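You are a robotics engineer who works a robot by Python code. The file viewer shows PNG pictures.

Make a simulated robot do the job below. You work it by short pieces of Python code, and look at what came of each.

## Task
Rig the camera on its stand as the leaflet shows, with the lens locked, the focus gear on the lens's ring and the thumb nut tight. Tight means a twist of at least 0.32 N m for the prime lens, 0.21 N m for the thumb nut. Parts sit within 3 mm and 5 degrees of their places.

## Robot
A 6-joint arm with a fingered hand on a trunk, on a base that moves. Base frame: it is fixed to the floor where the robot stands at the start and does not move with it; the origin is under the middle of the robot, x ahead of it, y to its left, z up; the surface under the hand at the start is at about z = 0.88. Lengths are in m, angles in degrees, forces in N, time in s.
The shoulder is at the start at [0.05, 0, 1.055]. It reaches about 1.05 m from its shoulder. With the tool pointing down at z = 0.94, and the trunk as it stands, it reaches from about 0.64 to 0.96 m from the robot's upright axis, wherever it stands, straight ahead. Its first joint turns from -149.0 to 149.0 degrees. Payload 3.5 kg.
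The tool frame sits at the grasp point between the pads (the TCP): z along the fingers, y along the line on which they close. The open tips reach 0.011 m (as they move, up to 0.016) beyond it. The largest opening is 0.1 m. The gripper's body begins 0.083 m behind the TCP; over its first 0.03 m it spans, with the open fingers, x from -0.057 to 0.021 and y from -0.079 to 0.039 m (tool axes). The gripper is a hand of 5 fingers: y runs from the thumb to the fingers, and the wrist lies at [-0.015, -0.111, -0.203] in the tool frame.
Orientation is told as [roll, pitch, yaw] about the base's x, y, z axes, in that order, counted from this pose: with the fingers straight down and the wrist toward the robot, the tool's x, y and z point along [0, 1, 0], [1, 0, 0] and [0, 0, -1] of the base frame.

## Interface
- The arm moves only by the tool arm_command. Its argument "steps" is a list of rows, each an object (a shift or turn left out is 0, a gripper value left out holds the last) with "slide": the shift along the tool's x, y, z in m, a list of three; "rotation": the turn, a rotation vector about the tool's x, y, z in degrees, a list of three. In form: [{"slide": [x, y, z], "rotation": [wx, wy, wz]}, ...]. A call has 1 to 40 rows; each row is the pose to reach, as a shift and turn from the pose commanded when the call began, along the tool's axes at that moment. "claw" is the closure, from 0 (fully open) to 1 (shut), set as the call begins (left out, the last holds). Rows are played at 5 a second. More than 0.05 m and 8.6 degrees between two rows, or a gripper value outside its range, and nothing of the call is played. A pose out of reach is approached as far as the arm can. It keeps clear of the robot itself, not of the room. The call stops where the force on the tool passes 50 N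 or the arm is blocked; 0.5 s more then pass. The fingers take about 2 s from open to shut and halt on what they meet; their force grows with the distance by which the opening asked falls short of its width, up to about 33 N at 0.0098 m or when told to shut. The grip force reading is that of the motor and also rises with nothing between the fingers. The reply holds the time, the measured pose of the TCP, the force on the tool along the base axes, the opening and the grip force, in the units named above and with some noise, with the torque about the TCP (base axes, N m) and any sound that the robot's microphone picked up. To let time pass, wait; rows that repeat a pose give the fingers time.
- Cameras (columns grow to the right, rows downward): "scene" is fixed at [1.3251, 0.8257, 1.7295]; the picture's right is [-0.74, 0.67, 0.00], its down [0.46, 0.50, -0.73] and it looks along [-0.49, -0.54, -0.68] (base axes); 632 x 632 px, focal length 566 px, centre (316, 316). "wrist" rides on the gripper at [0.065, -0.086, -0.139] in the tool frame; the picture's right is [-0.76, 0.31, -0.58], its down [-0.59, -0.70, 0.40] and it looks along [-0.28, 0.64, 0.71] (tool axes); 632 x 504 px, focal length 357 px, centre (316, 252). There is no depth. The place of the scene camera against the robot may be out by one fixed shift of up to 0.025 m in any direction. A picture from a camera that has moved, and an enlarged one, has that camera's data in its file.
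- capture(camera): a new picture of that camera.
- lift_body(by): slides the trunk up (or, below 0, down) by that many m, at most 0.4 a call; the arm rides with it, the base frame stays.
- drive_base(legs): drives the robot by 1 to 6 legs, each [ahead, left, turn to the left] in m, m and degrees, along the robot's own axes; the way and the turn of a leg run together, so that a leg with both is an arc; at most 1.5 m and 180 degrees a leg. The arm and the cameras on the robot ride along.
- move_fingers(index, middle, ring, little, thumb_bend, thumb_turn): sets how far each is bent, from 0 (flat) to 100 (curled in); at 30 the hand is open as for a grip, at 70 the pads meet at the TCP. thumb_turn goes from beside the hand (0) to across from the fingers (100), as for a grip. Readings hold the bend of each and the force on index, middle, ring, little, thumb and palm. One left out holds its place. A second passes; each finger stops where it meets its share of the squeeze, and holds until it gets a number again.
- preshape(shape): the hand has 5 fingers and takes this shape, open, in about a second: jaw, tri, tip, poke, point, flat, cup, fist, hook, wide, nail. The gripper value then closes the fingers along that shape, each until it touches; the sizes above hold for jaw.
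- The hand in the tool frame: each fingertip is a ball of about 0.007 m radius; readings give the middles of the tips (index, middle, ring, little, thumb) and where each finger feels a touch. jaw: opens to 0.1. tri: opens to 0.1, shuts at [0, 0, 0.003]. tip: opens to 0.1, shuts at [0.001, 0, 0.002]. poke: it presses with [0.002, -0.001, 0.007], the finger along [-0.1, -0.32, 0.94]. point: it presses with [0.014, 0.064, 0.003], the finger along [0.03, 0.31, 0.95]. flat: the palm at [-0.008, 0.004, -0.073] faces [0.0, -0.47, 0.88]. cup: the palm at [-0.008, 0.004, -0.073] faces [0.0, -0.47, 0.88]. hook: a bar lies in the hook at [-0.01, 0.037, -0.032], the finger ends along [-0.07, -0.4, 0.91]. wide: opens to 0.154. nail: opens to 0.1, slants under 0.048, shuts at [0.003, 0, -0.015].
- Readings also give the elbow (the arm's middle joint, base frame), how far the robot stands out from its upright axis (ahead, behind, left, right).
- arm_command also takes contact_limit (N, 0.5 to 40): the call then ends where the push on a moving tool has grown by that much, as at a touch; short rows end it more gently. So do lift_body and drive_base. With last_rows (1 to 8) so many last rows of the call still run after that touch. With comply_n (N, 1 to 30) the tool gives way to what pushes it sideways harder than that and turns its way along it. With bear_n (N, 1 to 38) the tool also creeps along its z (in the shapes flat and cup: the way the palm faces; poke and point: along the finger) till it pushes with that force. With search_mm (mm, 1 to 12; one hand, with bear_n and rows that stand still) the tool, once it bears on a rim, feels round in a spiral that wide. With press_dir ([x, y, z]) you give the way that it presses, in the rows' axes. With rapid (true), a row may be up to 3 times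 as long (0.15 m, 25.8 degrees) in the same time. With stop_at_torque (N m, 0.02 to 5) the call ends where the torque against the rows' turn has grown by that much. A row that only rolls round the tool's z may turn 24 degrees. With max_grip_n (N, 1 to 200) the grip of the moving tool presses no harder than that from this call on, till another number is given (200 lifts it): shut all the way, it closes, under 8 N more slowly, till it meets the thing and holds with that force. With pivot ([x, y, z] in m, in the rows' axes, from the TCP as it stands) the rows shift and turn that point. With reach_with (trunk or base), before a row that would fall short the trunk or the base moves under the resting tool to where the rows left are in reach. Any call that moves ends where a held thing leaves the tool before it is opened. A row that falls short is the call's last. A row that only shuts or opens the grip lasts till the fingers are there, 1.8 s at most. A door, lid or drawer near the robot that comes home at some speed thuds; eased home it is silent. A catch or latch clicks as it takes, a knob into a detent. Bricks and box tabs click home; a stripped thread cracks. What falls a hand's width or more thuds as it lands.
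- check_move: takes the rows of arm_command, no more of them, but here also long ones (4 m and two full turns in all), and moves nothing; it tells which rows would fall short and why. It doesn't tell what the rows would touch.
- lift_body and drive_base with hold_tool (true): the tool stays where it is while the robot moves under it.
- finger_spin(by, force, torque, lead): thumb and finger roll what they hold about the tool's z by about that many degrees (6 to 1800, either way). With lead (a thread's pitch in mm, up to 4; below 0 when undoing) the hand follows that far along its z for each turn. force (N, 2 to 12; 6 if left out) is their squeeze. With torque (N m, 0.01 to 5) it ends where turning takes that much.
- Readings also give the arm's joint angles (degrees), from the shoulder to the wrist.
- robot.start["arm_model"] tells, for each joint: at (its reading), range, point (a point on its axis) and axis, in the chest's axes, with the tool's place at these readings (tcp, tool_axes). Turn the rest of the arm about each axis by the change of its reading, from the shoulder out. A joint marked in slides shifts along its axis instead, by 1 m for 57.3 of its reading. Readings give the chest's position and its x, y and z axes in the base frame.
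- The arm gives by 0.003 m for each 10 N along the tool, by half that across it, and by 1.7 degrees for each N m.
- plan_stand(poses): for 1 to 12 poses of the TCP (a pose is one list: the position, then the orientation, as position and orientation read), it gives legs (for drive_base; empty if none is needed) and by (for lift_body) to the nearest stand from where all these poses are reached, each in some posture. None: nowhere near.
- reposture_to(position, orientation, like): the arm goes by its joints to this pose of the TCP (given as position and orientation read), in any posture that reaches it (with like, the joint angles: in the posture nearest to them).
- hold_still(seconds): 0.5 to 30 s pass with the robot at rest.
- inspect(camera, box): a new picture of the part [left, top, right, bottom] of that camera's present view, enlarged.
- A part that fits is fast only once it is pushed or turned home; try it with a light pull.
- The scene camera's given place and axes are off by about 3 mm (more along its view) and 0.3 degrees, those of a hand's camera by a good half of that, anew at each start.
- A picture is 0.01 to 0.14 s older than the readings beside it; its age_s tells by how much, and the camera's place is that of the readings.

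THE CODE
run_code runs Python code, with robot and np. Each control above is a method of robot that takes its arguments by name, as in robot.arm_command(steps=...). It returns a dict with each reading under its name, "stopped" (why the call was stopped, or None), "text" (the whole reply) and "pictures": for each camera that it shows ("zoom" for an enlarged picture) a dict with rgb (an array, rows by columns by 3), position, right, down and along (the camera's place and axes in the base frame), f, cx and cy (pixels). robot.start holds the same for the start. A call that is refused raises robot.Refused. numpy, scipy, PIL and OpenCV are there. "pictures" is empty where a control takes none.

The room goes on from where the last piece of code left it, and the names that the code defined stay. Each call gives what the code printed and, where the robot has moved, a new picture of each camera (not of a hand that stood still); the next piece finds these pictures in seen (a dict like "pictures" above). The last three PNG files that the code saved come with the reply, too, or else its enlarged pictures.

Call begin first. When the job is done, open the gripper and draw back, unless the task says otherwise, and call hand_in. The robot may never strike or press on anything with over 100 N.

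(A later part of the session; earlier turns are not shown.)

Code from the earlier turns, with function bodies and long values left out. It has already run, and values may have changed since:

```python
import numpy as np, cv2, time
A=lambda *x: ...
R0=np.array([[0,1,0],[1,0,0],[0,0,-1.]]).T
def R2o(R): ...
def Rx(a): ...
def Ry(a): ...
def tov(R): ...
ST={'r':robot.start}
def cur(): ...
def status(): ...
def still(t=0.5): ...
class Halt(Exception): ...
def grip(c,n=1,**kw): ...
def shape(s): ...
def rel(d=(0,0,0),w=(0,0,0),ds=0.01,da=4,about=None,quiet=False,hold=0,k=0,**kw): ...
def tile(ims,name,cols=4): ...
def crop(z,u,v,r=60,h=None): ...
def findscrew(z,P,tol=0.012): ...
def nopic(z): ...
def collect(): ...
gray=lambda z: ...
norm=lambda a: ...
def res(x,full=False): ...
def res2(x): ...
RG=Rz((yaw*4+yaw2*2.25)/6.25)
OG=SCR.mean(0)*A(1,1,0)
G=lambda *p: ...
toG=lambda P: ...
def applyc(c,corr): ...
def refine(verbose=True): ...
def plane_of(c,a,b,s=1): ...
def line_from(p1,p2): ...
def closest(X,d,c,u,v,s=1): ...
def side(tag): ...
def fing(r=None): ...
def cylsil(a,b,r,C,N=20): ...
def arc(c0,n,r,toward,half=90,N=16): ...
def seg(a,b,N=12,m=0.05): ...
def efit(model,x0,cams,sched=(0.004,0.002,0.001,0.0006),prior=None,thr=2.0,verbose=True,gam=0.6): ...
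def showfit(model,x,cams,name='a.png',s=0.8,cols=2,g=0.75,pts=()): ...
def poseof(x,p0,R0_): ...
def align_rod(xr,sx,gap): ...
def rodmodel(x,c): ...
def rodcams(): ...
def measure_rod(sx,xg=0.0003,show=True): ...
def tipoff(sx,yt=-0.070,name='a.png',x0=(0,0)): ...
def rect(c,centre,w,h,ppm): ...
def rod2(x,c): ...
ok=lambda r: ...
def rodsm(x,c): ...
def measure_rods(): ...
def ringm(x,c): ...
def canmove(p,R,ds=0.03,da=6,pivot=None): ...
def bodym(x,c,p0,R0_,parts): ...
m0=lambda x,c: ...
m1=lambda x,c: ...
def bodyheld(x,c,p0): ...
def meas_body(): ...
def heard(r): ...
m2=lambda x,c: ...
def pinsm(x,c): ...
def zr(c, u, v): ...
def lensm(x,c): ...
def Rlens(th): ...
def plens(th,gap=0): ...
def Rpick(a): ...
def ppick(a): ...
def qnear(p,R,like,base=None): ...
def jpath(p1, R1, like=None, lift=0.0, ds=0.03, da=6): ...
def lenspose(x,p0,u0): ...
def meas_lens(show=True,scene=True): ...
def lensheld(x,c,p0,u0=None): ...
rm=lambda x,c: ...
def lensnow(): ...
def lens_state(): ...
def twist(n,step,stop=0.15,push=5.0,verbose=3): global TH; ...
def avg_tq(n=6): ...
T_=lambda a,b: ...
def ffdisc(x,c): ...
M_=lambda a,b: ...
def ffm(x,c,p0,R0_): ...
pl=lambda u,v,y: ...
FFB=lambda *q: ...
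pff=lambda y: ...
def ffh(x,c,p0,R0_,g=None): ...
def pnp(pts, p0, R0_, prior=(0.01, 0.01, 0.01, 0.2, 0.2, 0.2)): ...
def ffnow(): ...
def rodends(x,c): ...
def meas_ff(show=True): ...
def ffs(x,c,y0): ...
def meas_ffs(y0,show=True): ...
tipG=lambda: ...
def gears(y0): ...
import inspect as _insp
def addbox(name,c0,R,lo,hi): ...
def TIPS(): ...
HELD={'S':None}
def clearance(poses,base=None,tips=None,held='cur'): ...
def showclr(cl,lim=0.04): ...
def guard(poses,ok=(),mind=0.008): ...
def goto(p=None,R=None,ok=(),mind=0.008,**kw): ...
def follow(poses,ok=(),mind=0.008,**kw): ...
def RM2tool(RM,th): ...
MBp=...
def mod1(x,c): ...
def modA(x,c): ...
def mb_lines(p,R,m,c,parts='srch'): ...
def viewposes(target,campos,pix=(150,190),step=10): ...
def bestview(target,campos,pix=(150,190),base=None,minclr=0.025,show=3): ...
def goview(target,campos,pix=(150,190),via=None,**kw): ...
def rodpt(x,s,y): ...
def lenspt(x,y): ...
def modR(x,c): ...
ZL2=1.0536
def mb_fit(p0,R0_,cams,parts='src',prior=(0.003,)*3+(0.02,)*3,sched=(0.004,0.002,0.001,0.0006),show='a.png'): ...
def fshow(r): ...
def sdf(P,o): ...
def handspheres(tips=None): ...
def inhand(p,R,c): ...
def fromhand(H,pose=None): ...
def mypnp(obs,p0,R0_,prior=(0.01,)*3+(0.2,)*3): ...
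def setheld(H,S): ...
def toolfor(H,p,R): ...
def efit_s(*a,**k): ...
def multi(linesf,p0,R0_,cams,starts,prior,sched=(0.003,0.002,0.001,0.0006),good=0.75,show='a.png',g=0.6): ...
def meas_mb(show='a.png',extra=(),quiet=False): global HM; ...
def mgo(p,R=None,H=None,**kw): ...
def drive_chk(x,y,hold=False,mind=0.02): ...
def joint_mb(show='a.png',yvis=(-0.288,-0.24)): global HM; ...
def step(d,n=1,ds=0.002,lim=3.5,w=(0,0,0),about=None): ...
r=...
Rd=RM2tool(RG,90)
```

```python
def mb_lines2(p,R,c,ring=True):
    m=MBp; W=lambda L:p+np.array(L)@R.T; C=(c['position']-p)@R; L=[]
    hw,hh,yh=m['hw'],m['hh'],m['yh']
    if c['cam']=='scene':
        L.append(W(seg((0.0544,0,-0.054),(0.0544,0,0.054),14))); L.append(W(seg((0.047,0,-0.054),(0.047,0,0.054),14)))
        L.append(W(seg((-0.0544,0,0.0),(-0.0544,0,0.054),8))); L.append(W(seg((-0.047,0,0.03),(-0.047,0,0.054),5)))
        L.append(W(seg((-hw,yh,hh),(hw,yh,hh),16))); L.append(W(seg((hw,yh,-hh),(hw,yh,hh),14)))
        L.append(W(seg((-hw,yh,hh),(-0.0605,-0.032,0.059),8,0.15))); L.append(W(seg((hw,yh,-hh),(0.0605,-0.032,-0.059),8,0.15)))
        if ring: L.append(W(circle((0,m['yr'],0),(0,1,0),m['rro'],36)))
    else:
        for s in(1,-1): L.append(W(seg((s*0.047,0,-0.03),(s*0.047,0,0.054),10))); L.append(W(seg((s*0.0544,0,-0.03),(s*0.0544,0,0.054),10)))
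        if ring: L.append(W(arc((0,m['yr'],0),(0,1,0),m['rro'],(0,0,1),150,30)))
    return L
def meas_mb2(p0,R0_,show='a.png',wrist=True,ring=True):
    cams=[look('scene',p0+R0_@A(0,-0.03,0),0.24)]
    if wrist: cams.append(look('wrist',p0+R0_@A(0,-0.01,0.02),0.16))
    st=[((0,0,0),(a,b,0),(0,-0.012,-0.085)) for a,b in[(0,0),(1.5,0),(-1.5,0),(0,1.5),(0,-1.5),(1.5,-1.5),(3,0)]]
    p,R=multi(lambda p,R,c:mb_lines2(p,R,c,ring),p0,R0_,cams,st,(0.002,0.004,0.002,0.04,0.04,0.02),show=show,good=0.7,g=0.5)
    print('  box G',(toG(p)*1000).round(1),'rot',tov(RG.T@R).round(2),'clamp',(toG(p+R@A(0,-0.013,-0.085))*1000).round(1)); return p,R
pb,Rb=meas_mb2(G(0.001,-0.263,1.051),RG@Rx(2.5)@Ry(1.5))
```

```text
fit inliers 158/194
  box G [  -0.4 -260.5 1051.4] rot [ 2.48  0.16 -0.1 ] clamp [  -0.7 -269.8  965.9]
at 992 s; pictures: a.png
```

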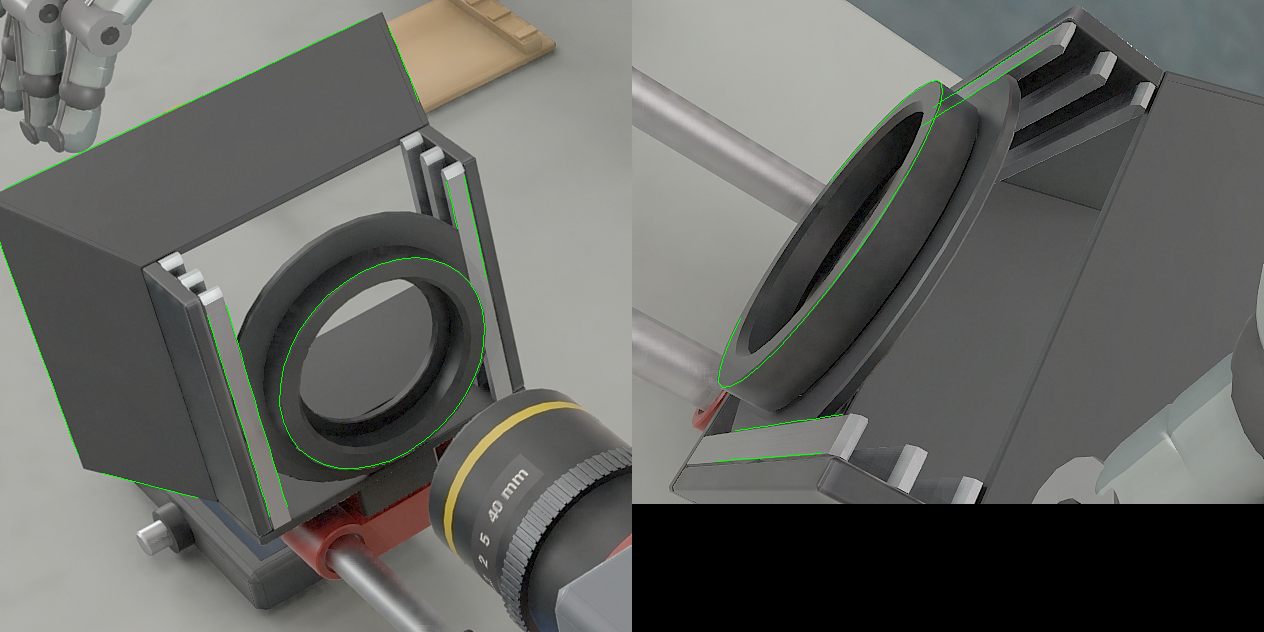

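```python
pg=pb+Rb@A(-0.0015,-0.0115,0.046); Rg=RM2tool(Rb,90)
goto(pg+A(0,0,0.03),Rg,ok=('mb',))
r=goto(pg,Rg,ok=('mb',),contact_limit=2.5,ds=0.005); print(pg)
if not r['stopped']:
    r=grip(1,n=6,max_grip_n=5); fshow(r)
    r=grip(1,n=5,max_grip_n=12); fshow(r)
z=look('scene',G(0,-0.26,1.07),0.24,'a.png',1.2)
```

```text
goto t=993.2 p=[1.0087, 0.0942, 1.1263] o=[2.5, 0.3, 1.4] F=[-0.9, 0.5, 0.6] T=[0.01, -0.02, 0.02] w=0.1477 g=0.1 
goto t=995.1 p=[1.0076, 0.0935, 1.0967] o=[2.5, 0.3, 1.4] F=[-0.8, -0.7, -0.5] T=[0.01, -0.01, 0.01] w=0.1477 g=0.0 
[1.0088 0.0935 1.0969]
grip t=997.5 p=[1.0078, 0.0931, 1.0974] o=[2.6, -0.1, 1.4] F=[1.42, 0.09, 1.64] T=[0.01, -0.16, 0.01] w=0.1223 g=4.7 touch: [[0.0062, 0.0602, -0.0135], [-0.0111, 0.0602, -0.0094], -, -, [-0.0005, -0.0625, -0.0126]]
  ff [4.0, 1.8, 0.1, 0.0, 2.4, 0.0]
  tips [[0.0059, 0.0678, -0.0068], [-0.0109, 0.0673, -0.0021], [-0.027, 0.0721, -0.0094], [-0.0424, 0.0599, -0.0237], [-0.0001, -0.0701, -0.0034]] bend [23.0, 25.0, 20.0, 24.0, 0.0, 100.0] ff [4.0, 1.8, 0.1, 0.0, 2.4, 0.0] wide
grip t=998.6 p=[1.0098, 0.0939, 1.0999] o=[2.4, -0.4, 1.5] F=[4.07, 0.64, 3.74] T=[0.0, -0.26, 0.02] w=0.1171 g=11.7 touch: [[0.0057, 0.0606, -0.0108], [-0.0111, 0.0593, -0.0069], [-0.0278, 0.0623, -0.0141], -, [-0.0014, -0.0634, -0.011]]
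  ff [8.5, 6.3, 1.5, 0.1, 11.4, 0.0]
  tips [[0.0057, 0.0654, -0.0057], [-0.0114, 0.0646, -0.0014], [-0.0269, 0.0705, -0.0068], [-0.0423, 0.0565, -0.0215], [0.0004, -0.0688, -0.0021]] bend [24.0, 26.0, 22.0, 28.0, 0.0, 100.0] ff [8.5, 6.3, 1.5, 0.1, 11.4, 0.0] wide
at 999 s; pictures: scene, wrist, a.png
```

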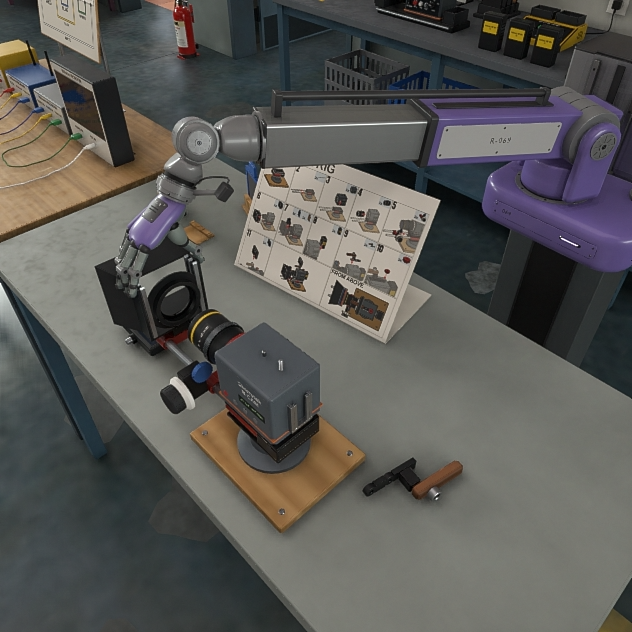

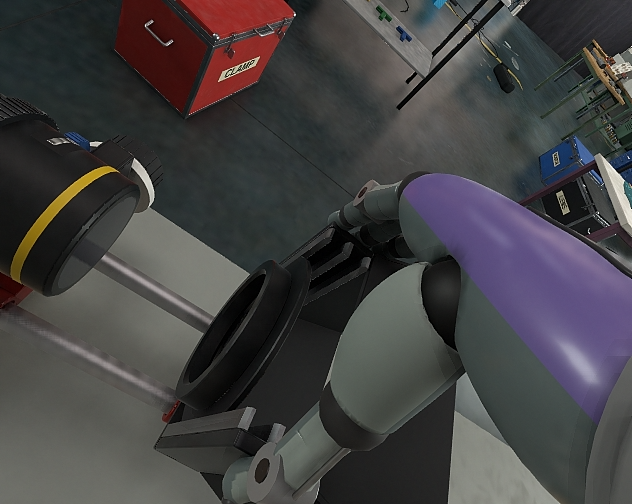

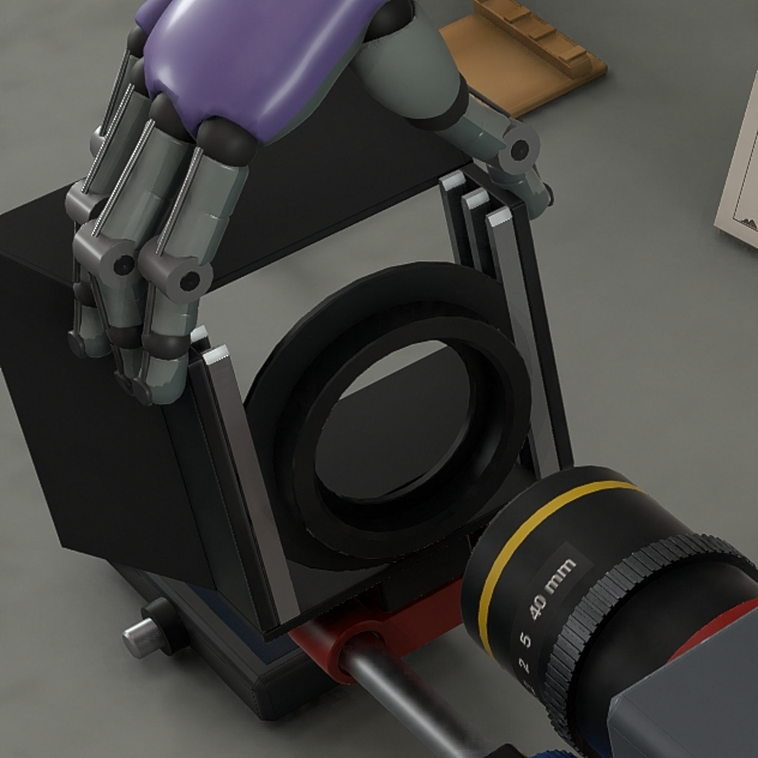

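```python
F0=np.zeros(3)
def fmeas(r=None):
    r=ST['r'] if r is None else r
    return RG.T@A(r.get('mean force',r['contact_force']))
def servo(dy=0.0,n=1,Ft=(0,-3.0),g=(0.0005,0.0004),lim=3.0,w=(0,0,0),about=None,ds=0.002):
    for i in range(n):
        F=fmeas(); dx=np.clip((F[0]-Ft[0])*g[0],-0.0015,0.0015); dz=np.clip((F[2]-Ft[1])*g[1],-0.0015,0.0015)
        r=rel(RG@A(dx,dy,dz),RG@A(w),about=about,ds=ds,hold=4,quiet=True); F=fmeas(r)
        print('  G',(toG(cur()[0])*1000).round(1),'F',F.round(1),'T',(RG.T@A(r['torque'])).round(2),r['stopped'] or '',[l for l in r['text'].split('\n') if 'heard' in l])
        if r['stopped'] or (dy and abs(F[1])>lim): return False
    return True
servo(0,2); r=grip(1,n=5,max_grip_n=18); servo(0,4)
servo(0,1,w=(-1.7,0,0),about=pb+Rb@A(0,-0.013,-0.085)); servo(0,1)
pb,Rb=meas_mb2(G(0,-0.258,1.053),RG@Rx(1)); fshow(ST['r'])
```

```text
G [  -0.3 -273.  1099.1] F [3.5 0.  3.1] T [-0.04 -0.28  0.06]  []
  G [  -0.1 -273.1 1100.2] F [ 2.1  0.  -1. ] T [-0.01 -0.18  0.04]  []
grip t=1002.3 p=[1.0105, 0.0943, 1.1002] o=[2.4, 0.0, 1.3] F=[2.04, 0.11, -1.77] T=[0.01, -0.13, 0.0] w=0.1157 g=17.6 touch: [[0.0066, 0.0586, -0.0093], [-0.0102, 0.058, -0.0048], [-0.0289, 0.0618, -0.0121], -, [0.0001, -0.0629, -0.0097]]
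  ff [10.2, 8.6, 5.4, 0.0, 22.4, 0.0]
  G [   2.6 -274.9 1100.4] F [ 0.7  0.3 -1.8] T [ 0.04 -0.06  0.08]  []
  G [   2.7 -274.9 1100.4] F [ 0.9  0.1 -1.8] T [-0.01 -0.05  0.07]  []
  G [   3.1 -274.4 1100.9] F [ 0.1  0.2 -3.7] T [ 0.02 -0.    0.04]  []
  G [   2.3 -273.9 1099.2] F [ 0.4 -0.5 -3.1] T [-0.02 -0.11  0.04]  []
  G [   2.6 -269.6 1100.2] F [-0.4 -0.2 -2.7] T [0.02 0.01 0.  ]  []
  G [   2.4 -269.9 1100.2] F [ 0.4 -0.7 -2.5] T [ 0.01 -0.04  0.04]  []
  fit inliers 143/194
  box G [   0.2 -255.5 1051.5] rot [ 0.75  0.13 -1.66] clamp [  -0.3 -267.4  966.4]
  tips [[0.0064, 0.0633, -0.0048], [-0.0107, 0.062, 0.0009], [-0.0268, 0.0654, -0.0045], [-0.0423, 0.0565, -0.0215], [0.0006, -0.0697, -0.0011]] bend [26.0, 27.0, 24.0, 28.0, 0.0, 100.0] ff [9.6, 7.7, 7.2, 0.0, 24.7, 0.0] wide
at 1010 s; pictures: scene, wrist, a.png
```

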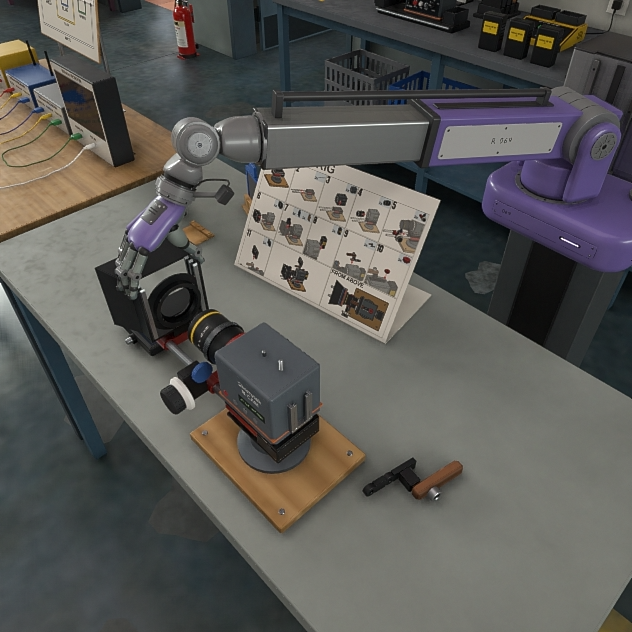

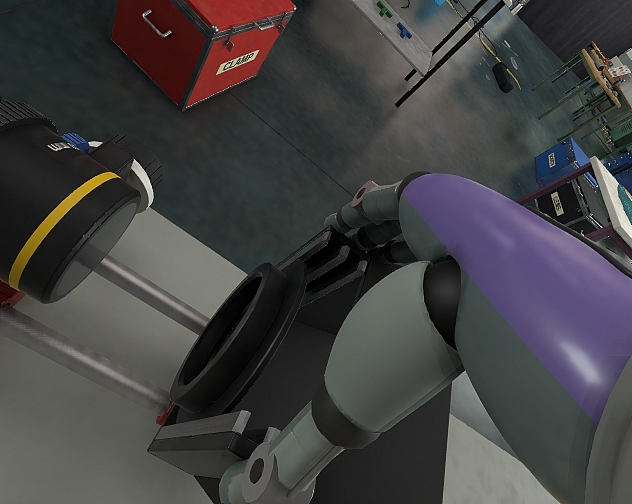

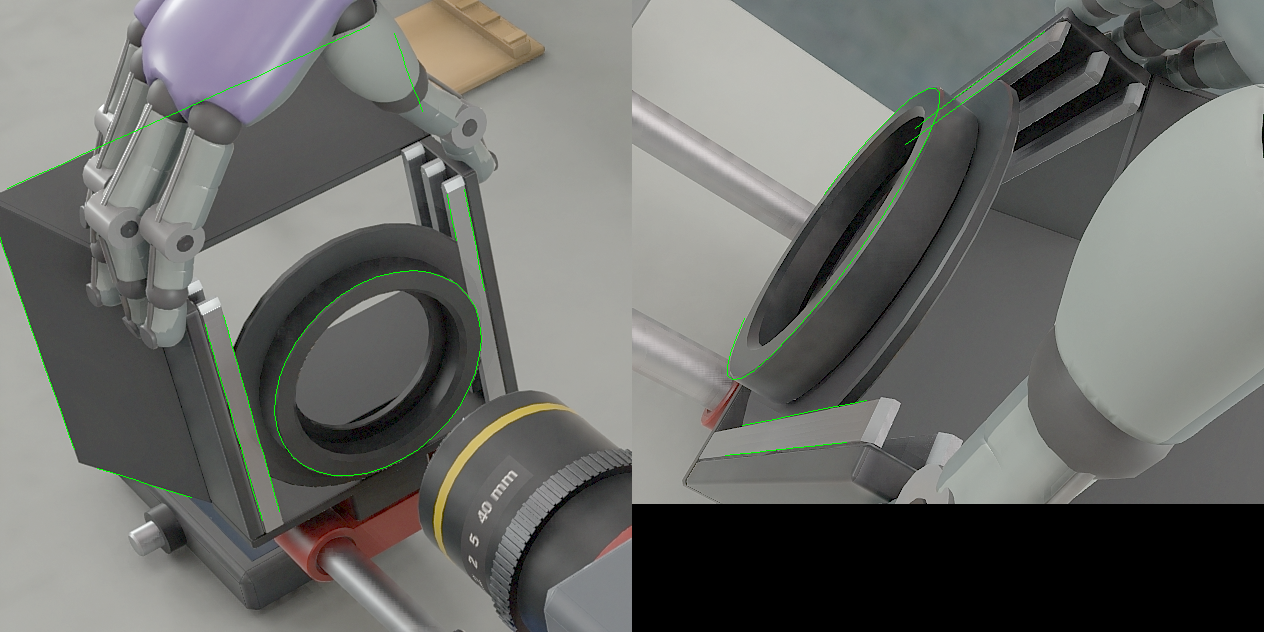

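```python
servo(0,1,w=(0,0,1.6),about=pb+Rb@A(0,-0.013,-0.085),Ft=(0,-2.7))
ok=servo(0.005,9,Ft=(0,-2.7),lim=2.5)
y=toG(cur()[0])[1]+0.0135
pb,Rb=meas_mb2(G(0,y,1.052),RG@Rx(0.5),ring=False); fshow(ST['r'])
```

```text
G [   3.6 -270.5 1100. ] F [ 0.1 -0.4 -2.7] T [ 0.01 -0.06  0.  ]  []
  G [   2.4 -265.9 1100.1] F [ 0.1 -0.6 -2.6] T [-0.01  0.05  0.  ]  []
  G [   2.7 -261.5 1098.9] F [-0.1 -0.7 -2.6] T [-0.04 -0.04  0.01]  []
  G [   2.9 -254.6 1099. ] F [-0.4 -0.2 -2.4] T [ 0.03  0.01 -0.02]  []
  G [   3.3 -249.1 1100.9] F [ 0.2 -0.2 -3.2] T [ 0.03 -0.   -0.02]  []
  G [   2.4 -244.7 1100.5] F [ 0.2 -0.3 -2.8] T [0.01 0.02 0.04]  []
  G [   3.9 -239.7 1101.3] F [ 0.3 -0.5 -2.4] T [ 0.01 -0.04 -0.02]  []
  G [   4.1 -235.3 1099.8] F [-0.2 -0.1 -3.2] T [0.03 0.04 0.  ]  []
  G [   3.  -229.6 1100.3] F [ 0.2 -0.2 -2.4] T [ 0.01 -0.06 -0.04]  []
  G [   3.4 -224.8 1101.6] F [-0.4 -0.6 -2.2] T [-0.04  0.01 -0.04]  []
  fit inliers 95/127
  box G [   0.3 -208.8 1052.6] rot [ 1.69  0.32 -0.57] clamp [  -0.2 -219.3  967.2]
  tips [[0.0064, 0.0633, -0.0048], [-0.0104, 0.0631, 0.0007], [-0.0256, 0.0663, -0.0054], [-0.0423, 0.0565, -0.0215], [0.0011, -0.0686, -0.0026]] bend [26.0, 27.0, 24.0, 28.0, 0.0, 100.0] ff [10.7, 8.9, 6.8, 0.0, 26.4, 0.0] wide
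at 1025 s; pictures: scene, wrist, a.png
```

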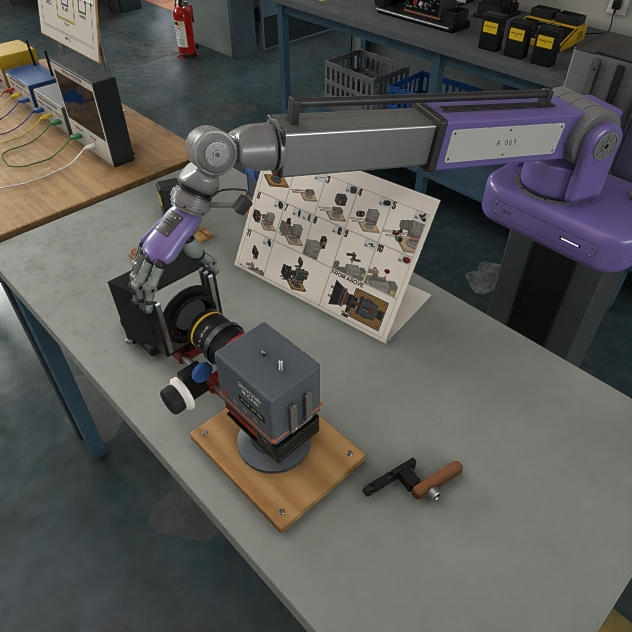

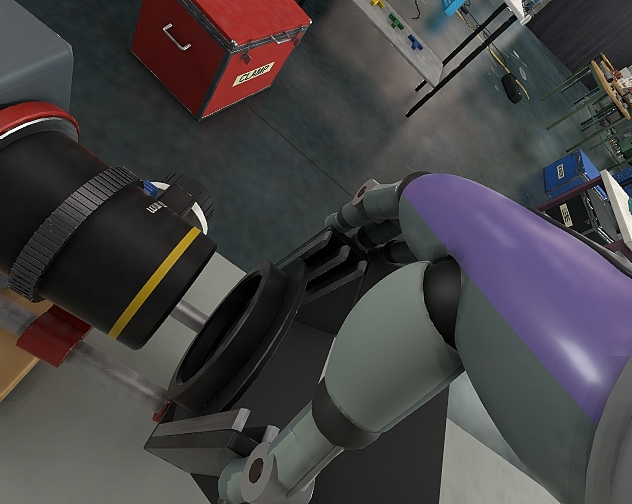

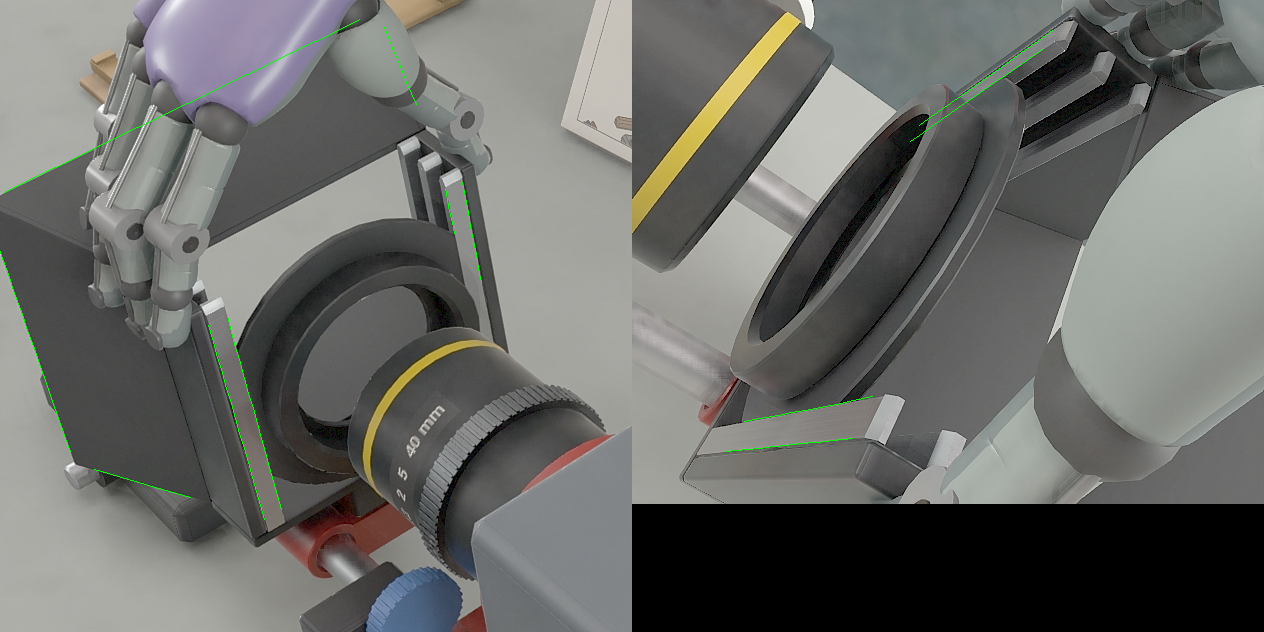

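```python
servo(0,1,w=(-1.2,0,0.5),about=pb+Rb@A(0,-0.013,-0.085),Ft=(0,-3.0))
ok=servo(0.005,4,Ft=(0,-3.0),lim=2.5)
ok=ok and servo(0.002,12,Ft=(0,-3.0),lim=2.5)
y=toG(cur()[0])[1]+0.013
pb,Rb=meas_mb2(G(0,y,1.053),RG@Rx(0.5),ring=False); fshow(ST['r'])
```

```text
G [   2.8 -221.8 1101. ] F [ 0.4 -0.6 -2.4] T [ 0.05 -0.08 -0.01]  []
  G [   3.9 -216.7 1102.5] F [ 0.   0.2 -3.3] T [ 0.04  0.01 -0.01]  []
  G [   3.1 -212.  1101.8] F [-0.2 -0.  -2.9] T [0.05 0.04 0.05]  []
  G [   2.8 -206.3 1100.7] F [ 0.  -0.2 -2.7] T [ 0.01 -0.01 -0.02]  []
  G [   3.  -201.5 1102.3] F [-0.5  0.1 -3.2] T [0.07 0.01 0.01]  []
  G [   3.8 -199.1 1102. ] F [ 0.3  0.2 -2.4] T [-0.01 -0.04  0.  ]  []
  G [   2.7 -198.3 1101.3] F [ 0.7 -0.1 -2.8] T [ 0.01 -0.06  0.01]  []
  G [   3.2 -196.3 1100.6] F [ 0.2 -0.4 -2.7] T [-0.05  0.    0.02]  []
  G [   2.8 -194.5 1102.2] F [ 0.  -0.6 -3. ] T [ 0.05 -0.08  0.01]  []
  G [   3.9 -193.6 1101.6] F [ 0.9 -2.5 -2.1] T [ 0.04 -0.   -0.07]  []
  G [   5.  -190.8 1102.2] F [-0.4 -0.2 -2.7] T [ 0.01  0.03 -0.03]  []
  G [   3.6 -188.2 1102.1] F [ 0.5 -0.7 -2.3] T [ 0.07  0.02 -0.02]  []
  G [   4.7 -186.4 1101.6] F [-0.2 -0.2 -2.5] T [0.05 0.03 0.02]  []
  G [   2.7 -185.1 1102.6] F [ 0.5 -1.3 -1.7] T [-0.   -0.02  0.02]  []
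  G [   4.2 -182.3 1103.6] F [ 1.2 -2.9 -4. ] T [-0.02 -0.04 -0.02]  []
  fit inliers 76/127
  box G [  -0.6 -171.7 1051.6] rot [-0.51  0.25  0.54] clamp [  -0.8 -185.4  966.8]
  tips [[0.0076, 0.0626, -0.0049], [-0.0106, 0.0617, 0.0019], [-0.027, 0.0667, -0.0037], [-0.0423, 0.0565, -0.0215], [0.0003, -0.0712, -0.0019]] bend [26.0, 27.0, 25.0, 28.0, 0.0, 100.0] ff [10.7, 7.8, 7.0, 0.0, 23.5, 0.0] wide
at 1045 s; pictures: scene, wrist, a.png
```

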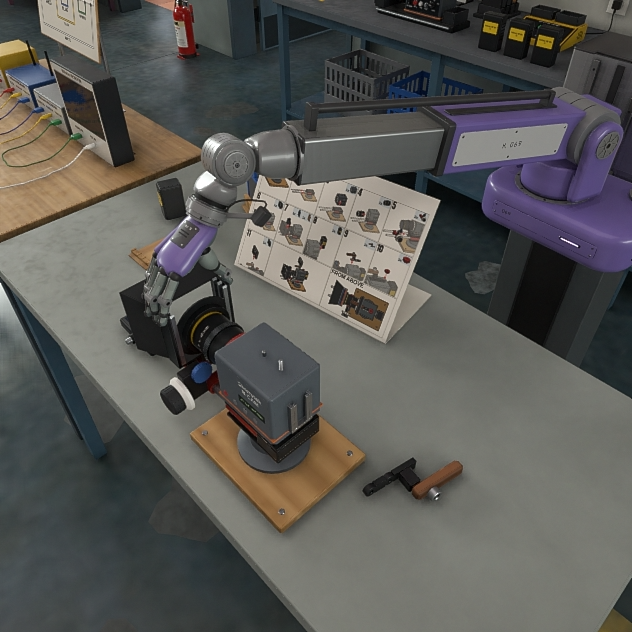

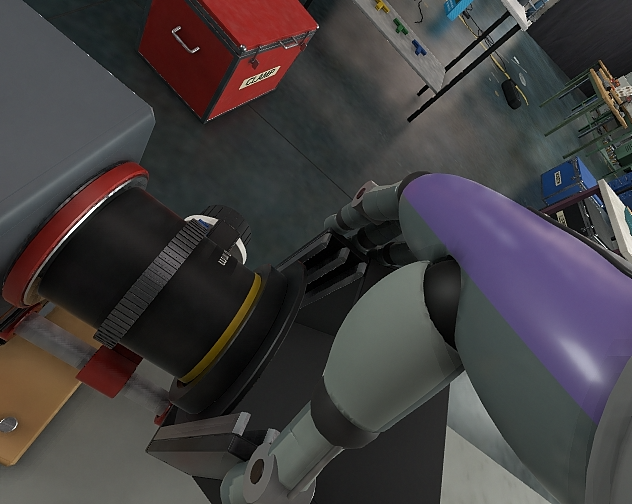

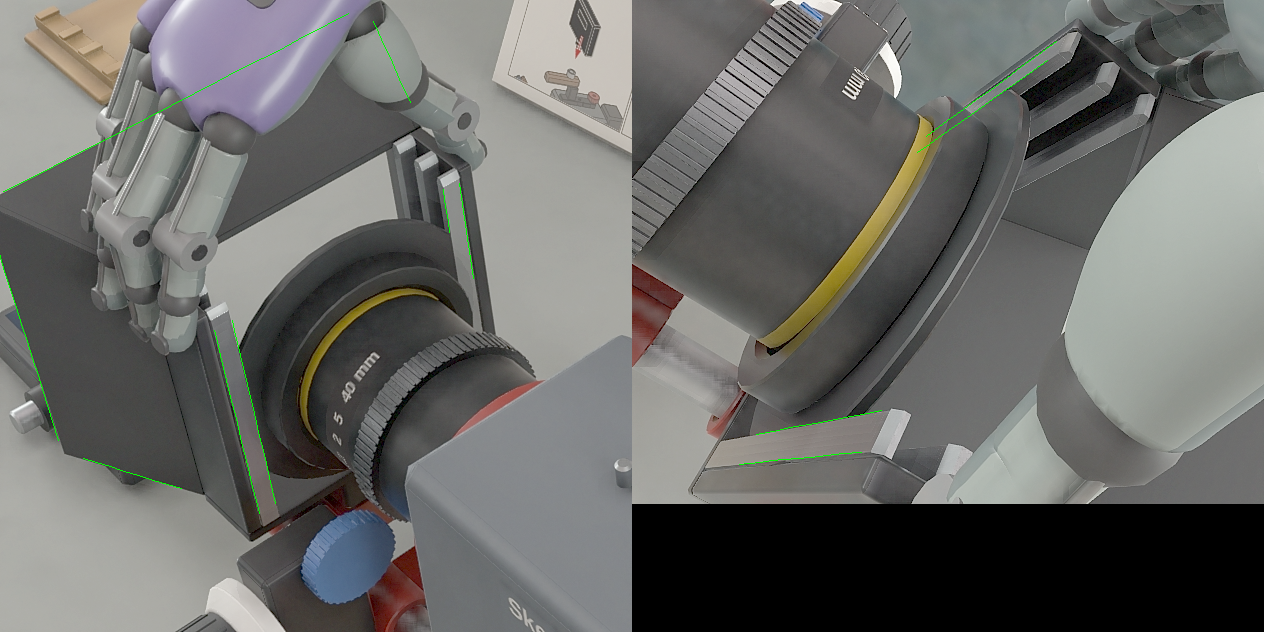

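```python
servo(0,1,Ft=(0,-2.5))
ok=servo(0.001,5,Ft=(0,-2.5),lim=5)
y=toG(cur()[0])[1]+0.011
pb,Rb=meas_mb2(G(0,-0.171,1.053),RG@Rx(-0.5),ring=False); fshow(ST['r'])
```

```text
G [   4.2 -183.3 1100.6] F [-1.3 -3.9 -2.5] T [-0.01  0.02  0.02]  []
  G [   4.  -182.8 1100.6] F [ 0.5 -5.8 -1.9] T [ 0.    0.01 -0.02]  []
  fit inliers 92/127
  box G [  -0.  -171.6 1051.7] rot [-0.33  0.41  0.32] clamp [  -0.5 -185.1  966.8]
  tips [[0.0063, 0.0628, -0.0044], [-0.0106, 0.0617, 0.0019], [-0.027, 0.0667, -0.0037], [-0.0423, 0.0565, -0.0215], [-0.0005, -0.0708, -0.0026]] bend [26.0, 27.0, 25.0, 28.0, 0.0, 100.0] ff [10.9, 7.7, 6.7, 0.0, 24.8, 0.1] wide
at 1047 s; pictures: scene, wrist, a.png
```

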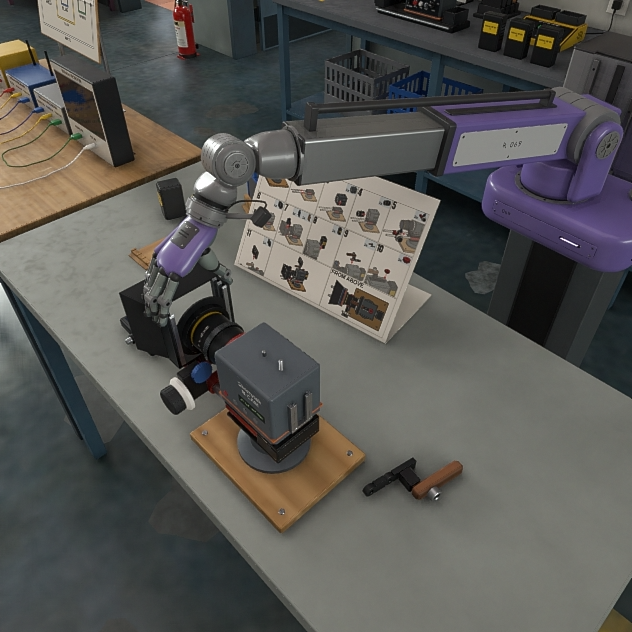

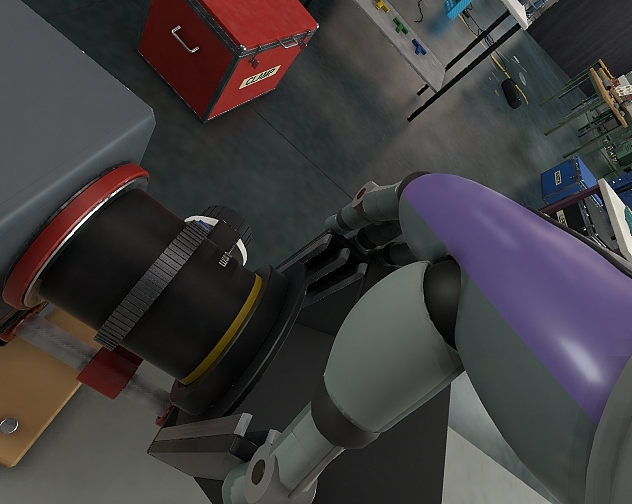

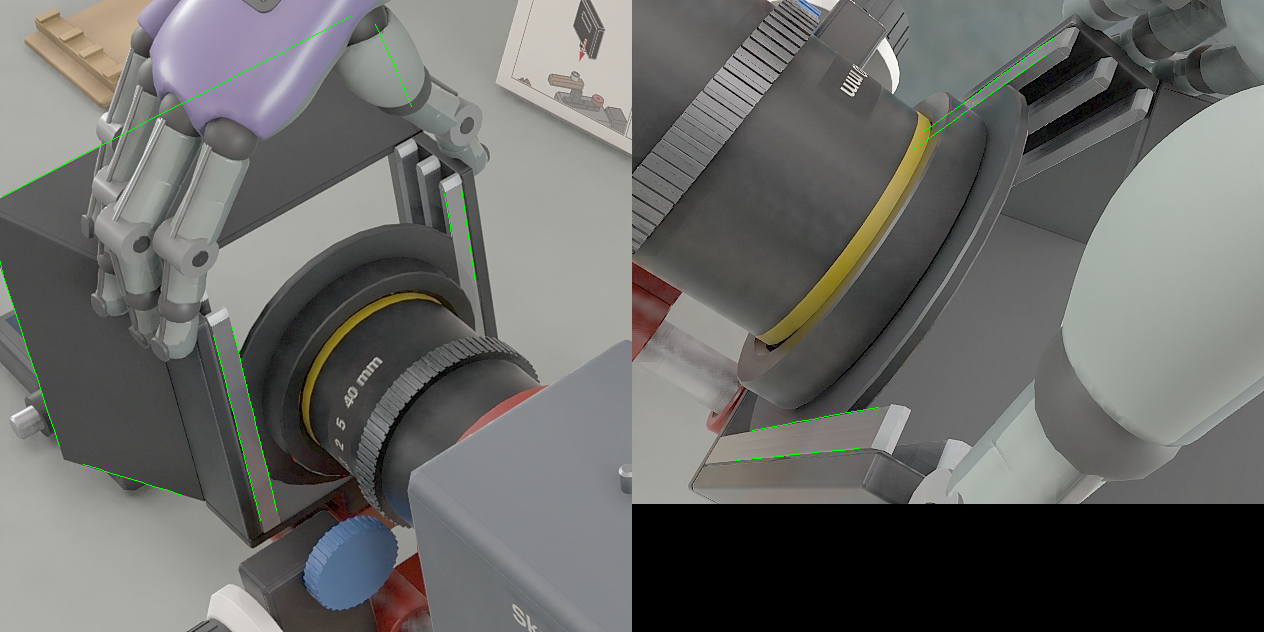

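```python
servo(-0.001,1,Ft=(0,-2.5),lim=9)
for i in range(2): servo(0,1,Ft=(0,-2.5),w=(1.0,0,0),about=G(0,-0.170,ZL2-0.030))
pb,Rb=meas_mb2(G(0,-0.172,1.052),RG@Rx(1.2),ring=False,show=None)
servo(0,2,Ft=(0,-0.5))
for f in(12,8,4):
    grip(1,n=3,max_grip_n=f); servo(0,1,Ft=(0,0))
r=grip(0.04,n=3,max_grip_n=20)
r=rel((0,0,0.02),ds=0.004,contact_limit=2.5)
if not r['stopped']: r=rel((0,0,0.05),ds=0.01)
still(0.5)
pb,Rb=meas_mb2(G(0,-0.173,1.052),RG@Rx(1.5),ring=False)
```

```text
G [   3.9 -183.  1100.6] F [ 1.2 -4.7 -1.9] T [0.   0.   0.05]  []
  G [   4.4 -183.7 1103. ] F [-0.4 -1.7 -2.9] T [-0.04  0.06  0.06]  []
  G [   4.8 -184.5 1102.6] F [-0.7 -1.1 -2.7] T [-0.01  0.05  0.02]  []
  fit inliers 92/127
  box G [   0.4 -171.7 1051.7] rot [0.76 0.45 0.01] clamp [  -0.3 -183.6  966.5]
  G [   4.6 -184.6 1102.4] F [-0.2 -1.2 -0.4] T [-0.05  0.06 -0.03]  []
  G [   4.6 -184.6 1102.4] F [ 0.1 -0.7 -0. ] T [-0.04  0.01 -0.05]  []
grip t=1054.1 p=[1.0124, 0.1827, 1.1022] o=[1.3, 0.1, 3.8] F=[-0.56, -1.08, -0.2] T=[-0.1, 0.09, -0.03] w=0.1146 g=12.6 touch: [[0.0075, 0.0583, -0.0077], [-0.0107, 0.0573, -0.0037], [-0.0292, 0.0602, -0.009], -, [-0.0003, -0.0637, -0.0081]]
  ff [9.7, 5.8, 6.3, 0.0, 22.5, 0.0]
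  G [   4.4 -184.8 1102.2] F [-1.1 -1.1 -0.5] T [-0.08  0.11  0.02]  []
grip t=1056.1 p=[1.0127, 0.1828, 1.1027] o=[1.3, 0.0, 3.8] F=[-0.92, -1.2, 0.31] T=[-0.06, 0.02, 0.03] w=0.1146 g=7.9 touch: [[0.0067, 0.0579, -0.0071], [-0.0109, 0.0575, -0.0037], [-0.0294, 0.0597, -0.0086], -, [0.0007, -0.0639, -0.0089]]
  ff [7.2, 3.7, 6.1, 0.1, 17.5, 0.0]
  G [   3.  -185.  1101.9] F [ 1.  -1.8  0.5] T [-0.06 -0.08  0.04]  []
grip t=1058.3 p=[1.0113, 0.1827, 1.102] o=[1.4, -0.1, 3.8] F=[-0.11, -1.11, 0.32] T=[-0.03, -0.05, 0.04] w=0.1182 g=4.2 touch: [[0.0074, 0.0591, -0.0081], [-0.0114, 0.0575, -0.0046], [-0.0289, 0.0607, -0.0091], -, [0.0, -0.0639, -0.0096]]
  ff [3.7, 2.1, 3.8, 0.1, 9.5, 0.1]
  G [   3.1 -184.8 1101.9] F [ 0.2 -0.7 -0.1] T [-0.   -0.01 -0.03]  []
grip t=1061.4 p=[1.0112, 0.1829, 1.1019] o=[1.4, 0.0, 3.8] F=[0.02, -0.24, 0.07] T=[0.0, 0.0, 0.01] w=0.1491 g=0.1 
  ff [0.0, 0.0, 0.0, 0.0, 0.0, 0.0]
rel t=1062.8 p=[1.0107, 0.183, 1.1219] o=[1.4, 0.0, 3.8] F=[-0.4, -0.5, 0.0] T=[0.02, -0.01, 0.05] w=0.1492 g=0.0 
rel t=1064.2 p=[1.0088, 0.1831, 1.1714] o=[1.4, 0.0, 3.8] F=[-0.5, 0.7, 0.5] T=[0.03, -0.03, 0.0] w=0.1492 g=0.0 
  fit inliers 107/127
  box G [  -0.4 -173.6 1052. ] rot [ 2.35  0.13 -0.46] clamp [  -0.7 -183.1  966.5]
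at 1065 s; pictures: scene, wrist, a.png
```

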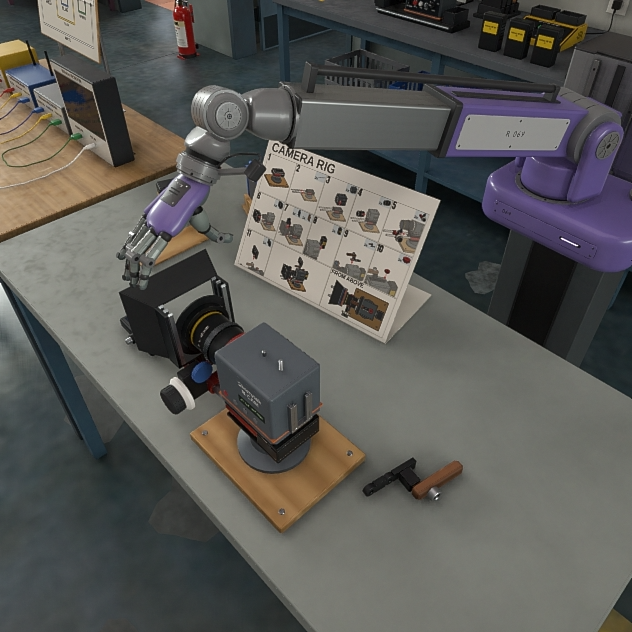

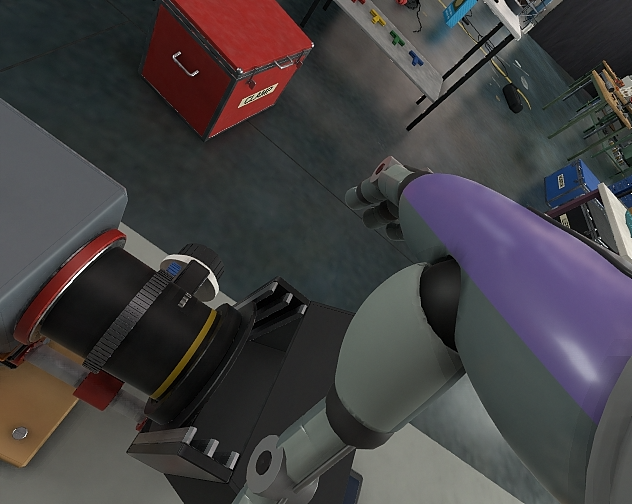

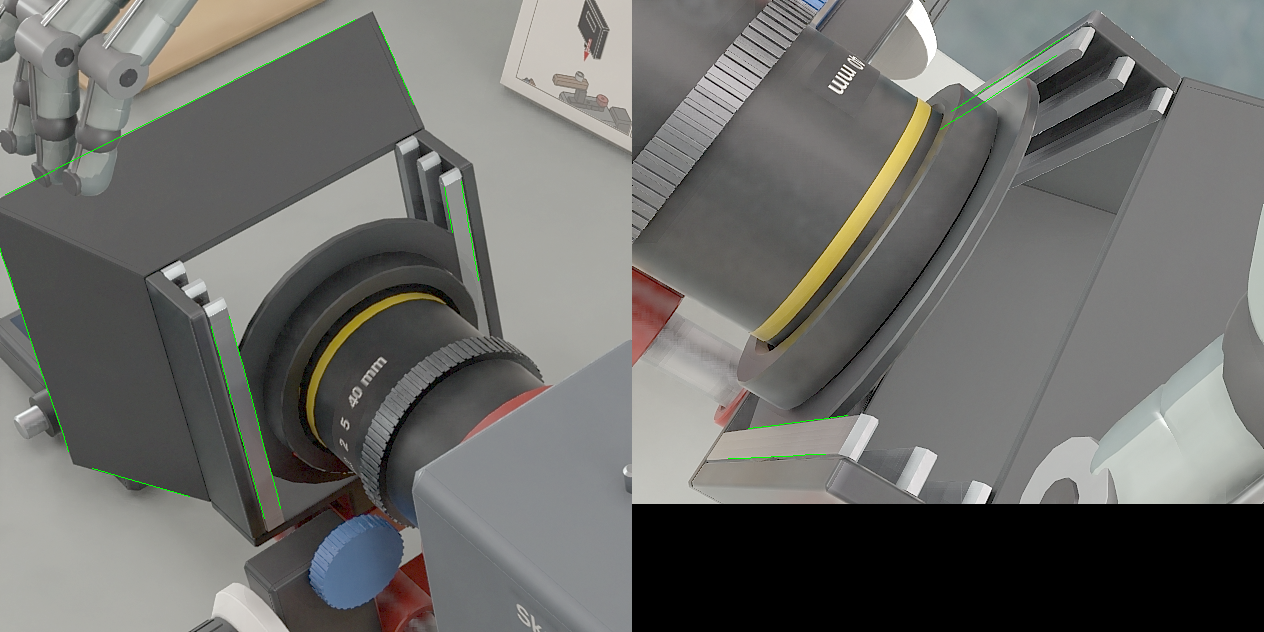

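```python
pbM,RbM=pb,Rb
addbox('mb',pbM,RbM,(-0.085,-0.098,-0.066),(0.085,-0.032,0.066)); addbox('stage',pbM,RbM,(-0.061,-0.032,-0.098),(0.061,0.012,0.059))
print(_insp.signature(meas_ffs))
try: print(meas_ffs(-0.129))
except Exception as e: print('err',e)
z=look('scene',G(0.04,-0.125,1.02),0.1,'c.png',1.2)
goto(A(0.95,0.15,1.27),Rd,quiet=True); shape('jaw')
```

```text
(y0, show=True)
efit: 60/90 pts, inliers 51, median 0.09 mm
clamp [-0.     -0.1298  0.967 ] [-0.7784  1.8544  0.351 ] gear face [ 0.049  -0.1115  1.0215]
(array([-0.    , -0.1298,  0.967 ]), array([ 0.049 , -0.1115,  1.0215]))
at 1068 s; pictures: scene, wrist, a.png, c.png
```

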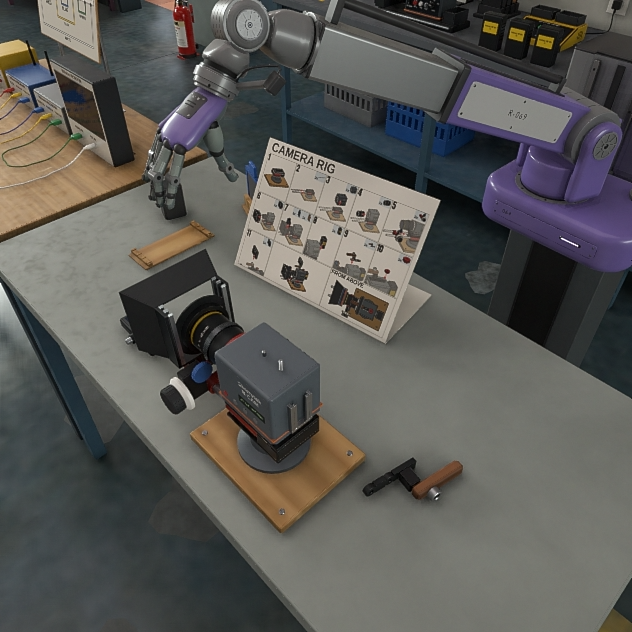

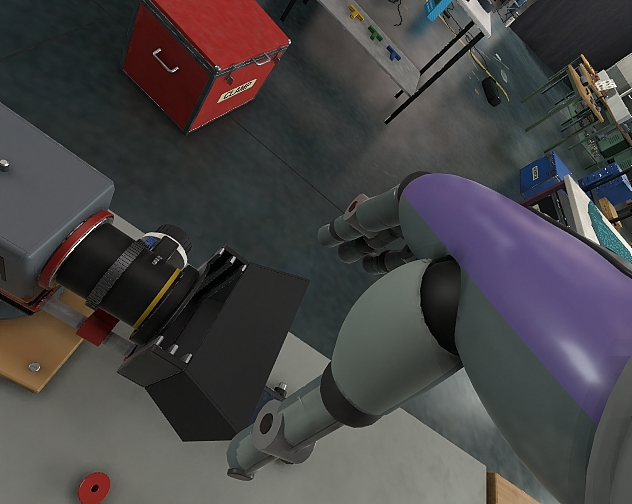

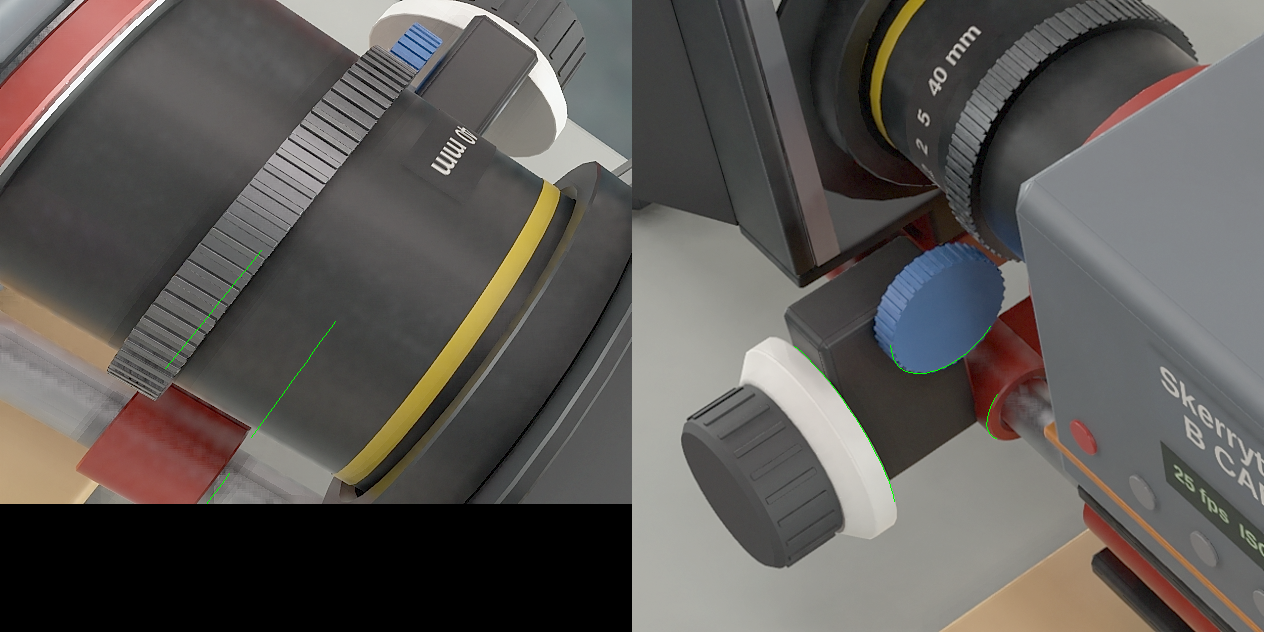

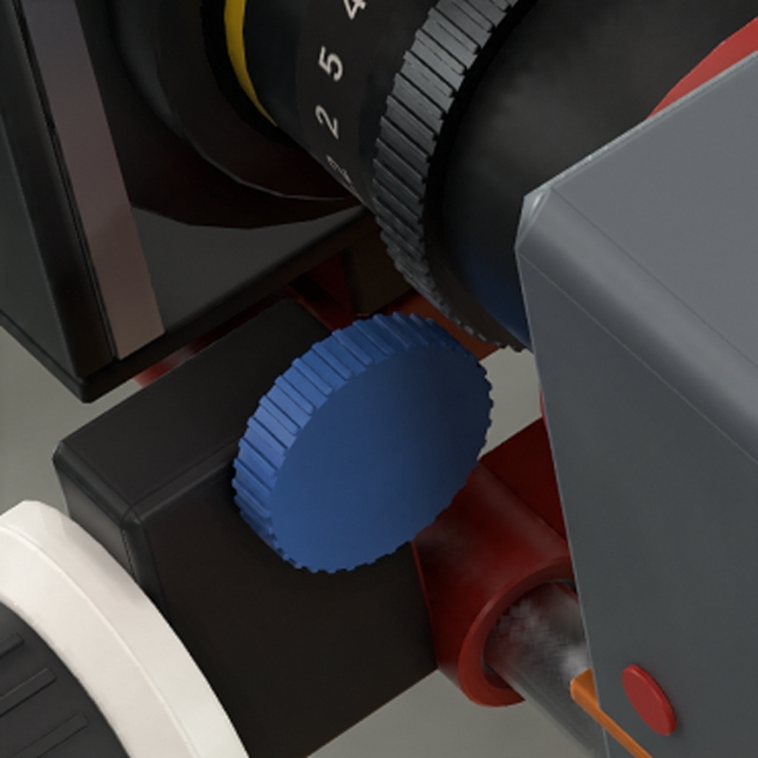

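```python
goto(A(0.88,0.30,1.29),R0,quiet=True)
drive_chk(-0.2,-0.15)
FR=A(0.55,-0.28,0.96); FV=[]
for cp in [(0.36,-0.36,1.17),(0.52,-0.50,1.20)]:
    print(cp); 
    try:
        goview(FR,cp); FV.append(look('wrist',FR,0.22))
    except Halt as e: print(e)
tile([draw(bright(c,0.7),None) for c in FV],'a.png',2)
```

```text
drive clr {}
drive t=1073.9 p=[0.5213, -0.2082, 1.2887] o=[-0.1, -0.1, 0.4] F=[0.4, 0.5, 0.8] T=[-0.01, 0.03, -0.03] w=0.1002 g=0.1 
  base [-0.1997 -0.1495  0.6     1.2109]
(0.36, -0.36, 1.17)
goto t=1077.4 p=[0.464, -0.4025, 1.0364] o=[7.0, -7.2, 1.7] F=[-0.3, -1.2, -0.1] T=[-0.02, 0.01, -0.02] w=0.1002 g=0.0 
(0.52, -0.5, 1.2)
goto t=1081.0 p=[0.4854, -0.4503, 1.0357] o=[43.8, 42.4, -0.3] F=[0.6, -0.9, -0.2] T=[-0.01, 0.01, 0.05] w=0.1002 g=0.0
at 1082 s; pictures: scene, wrist, a.png
```

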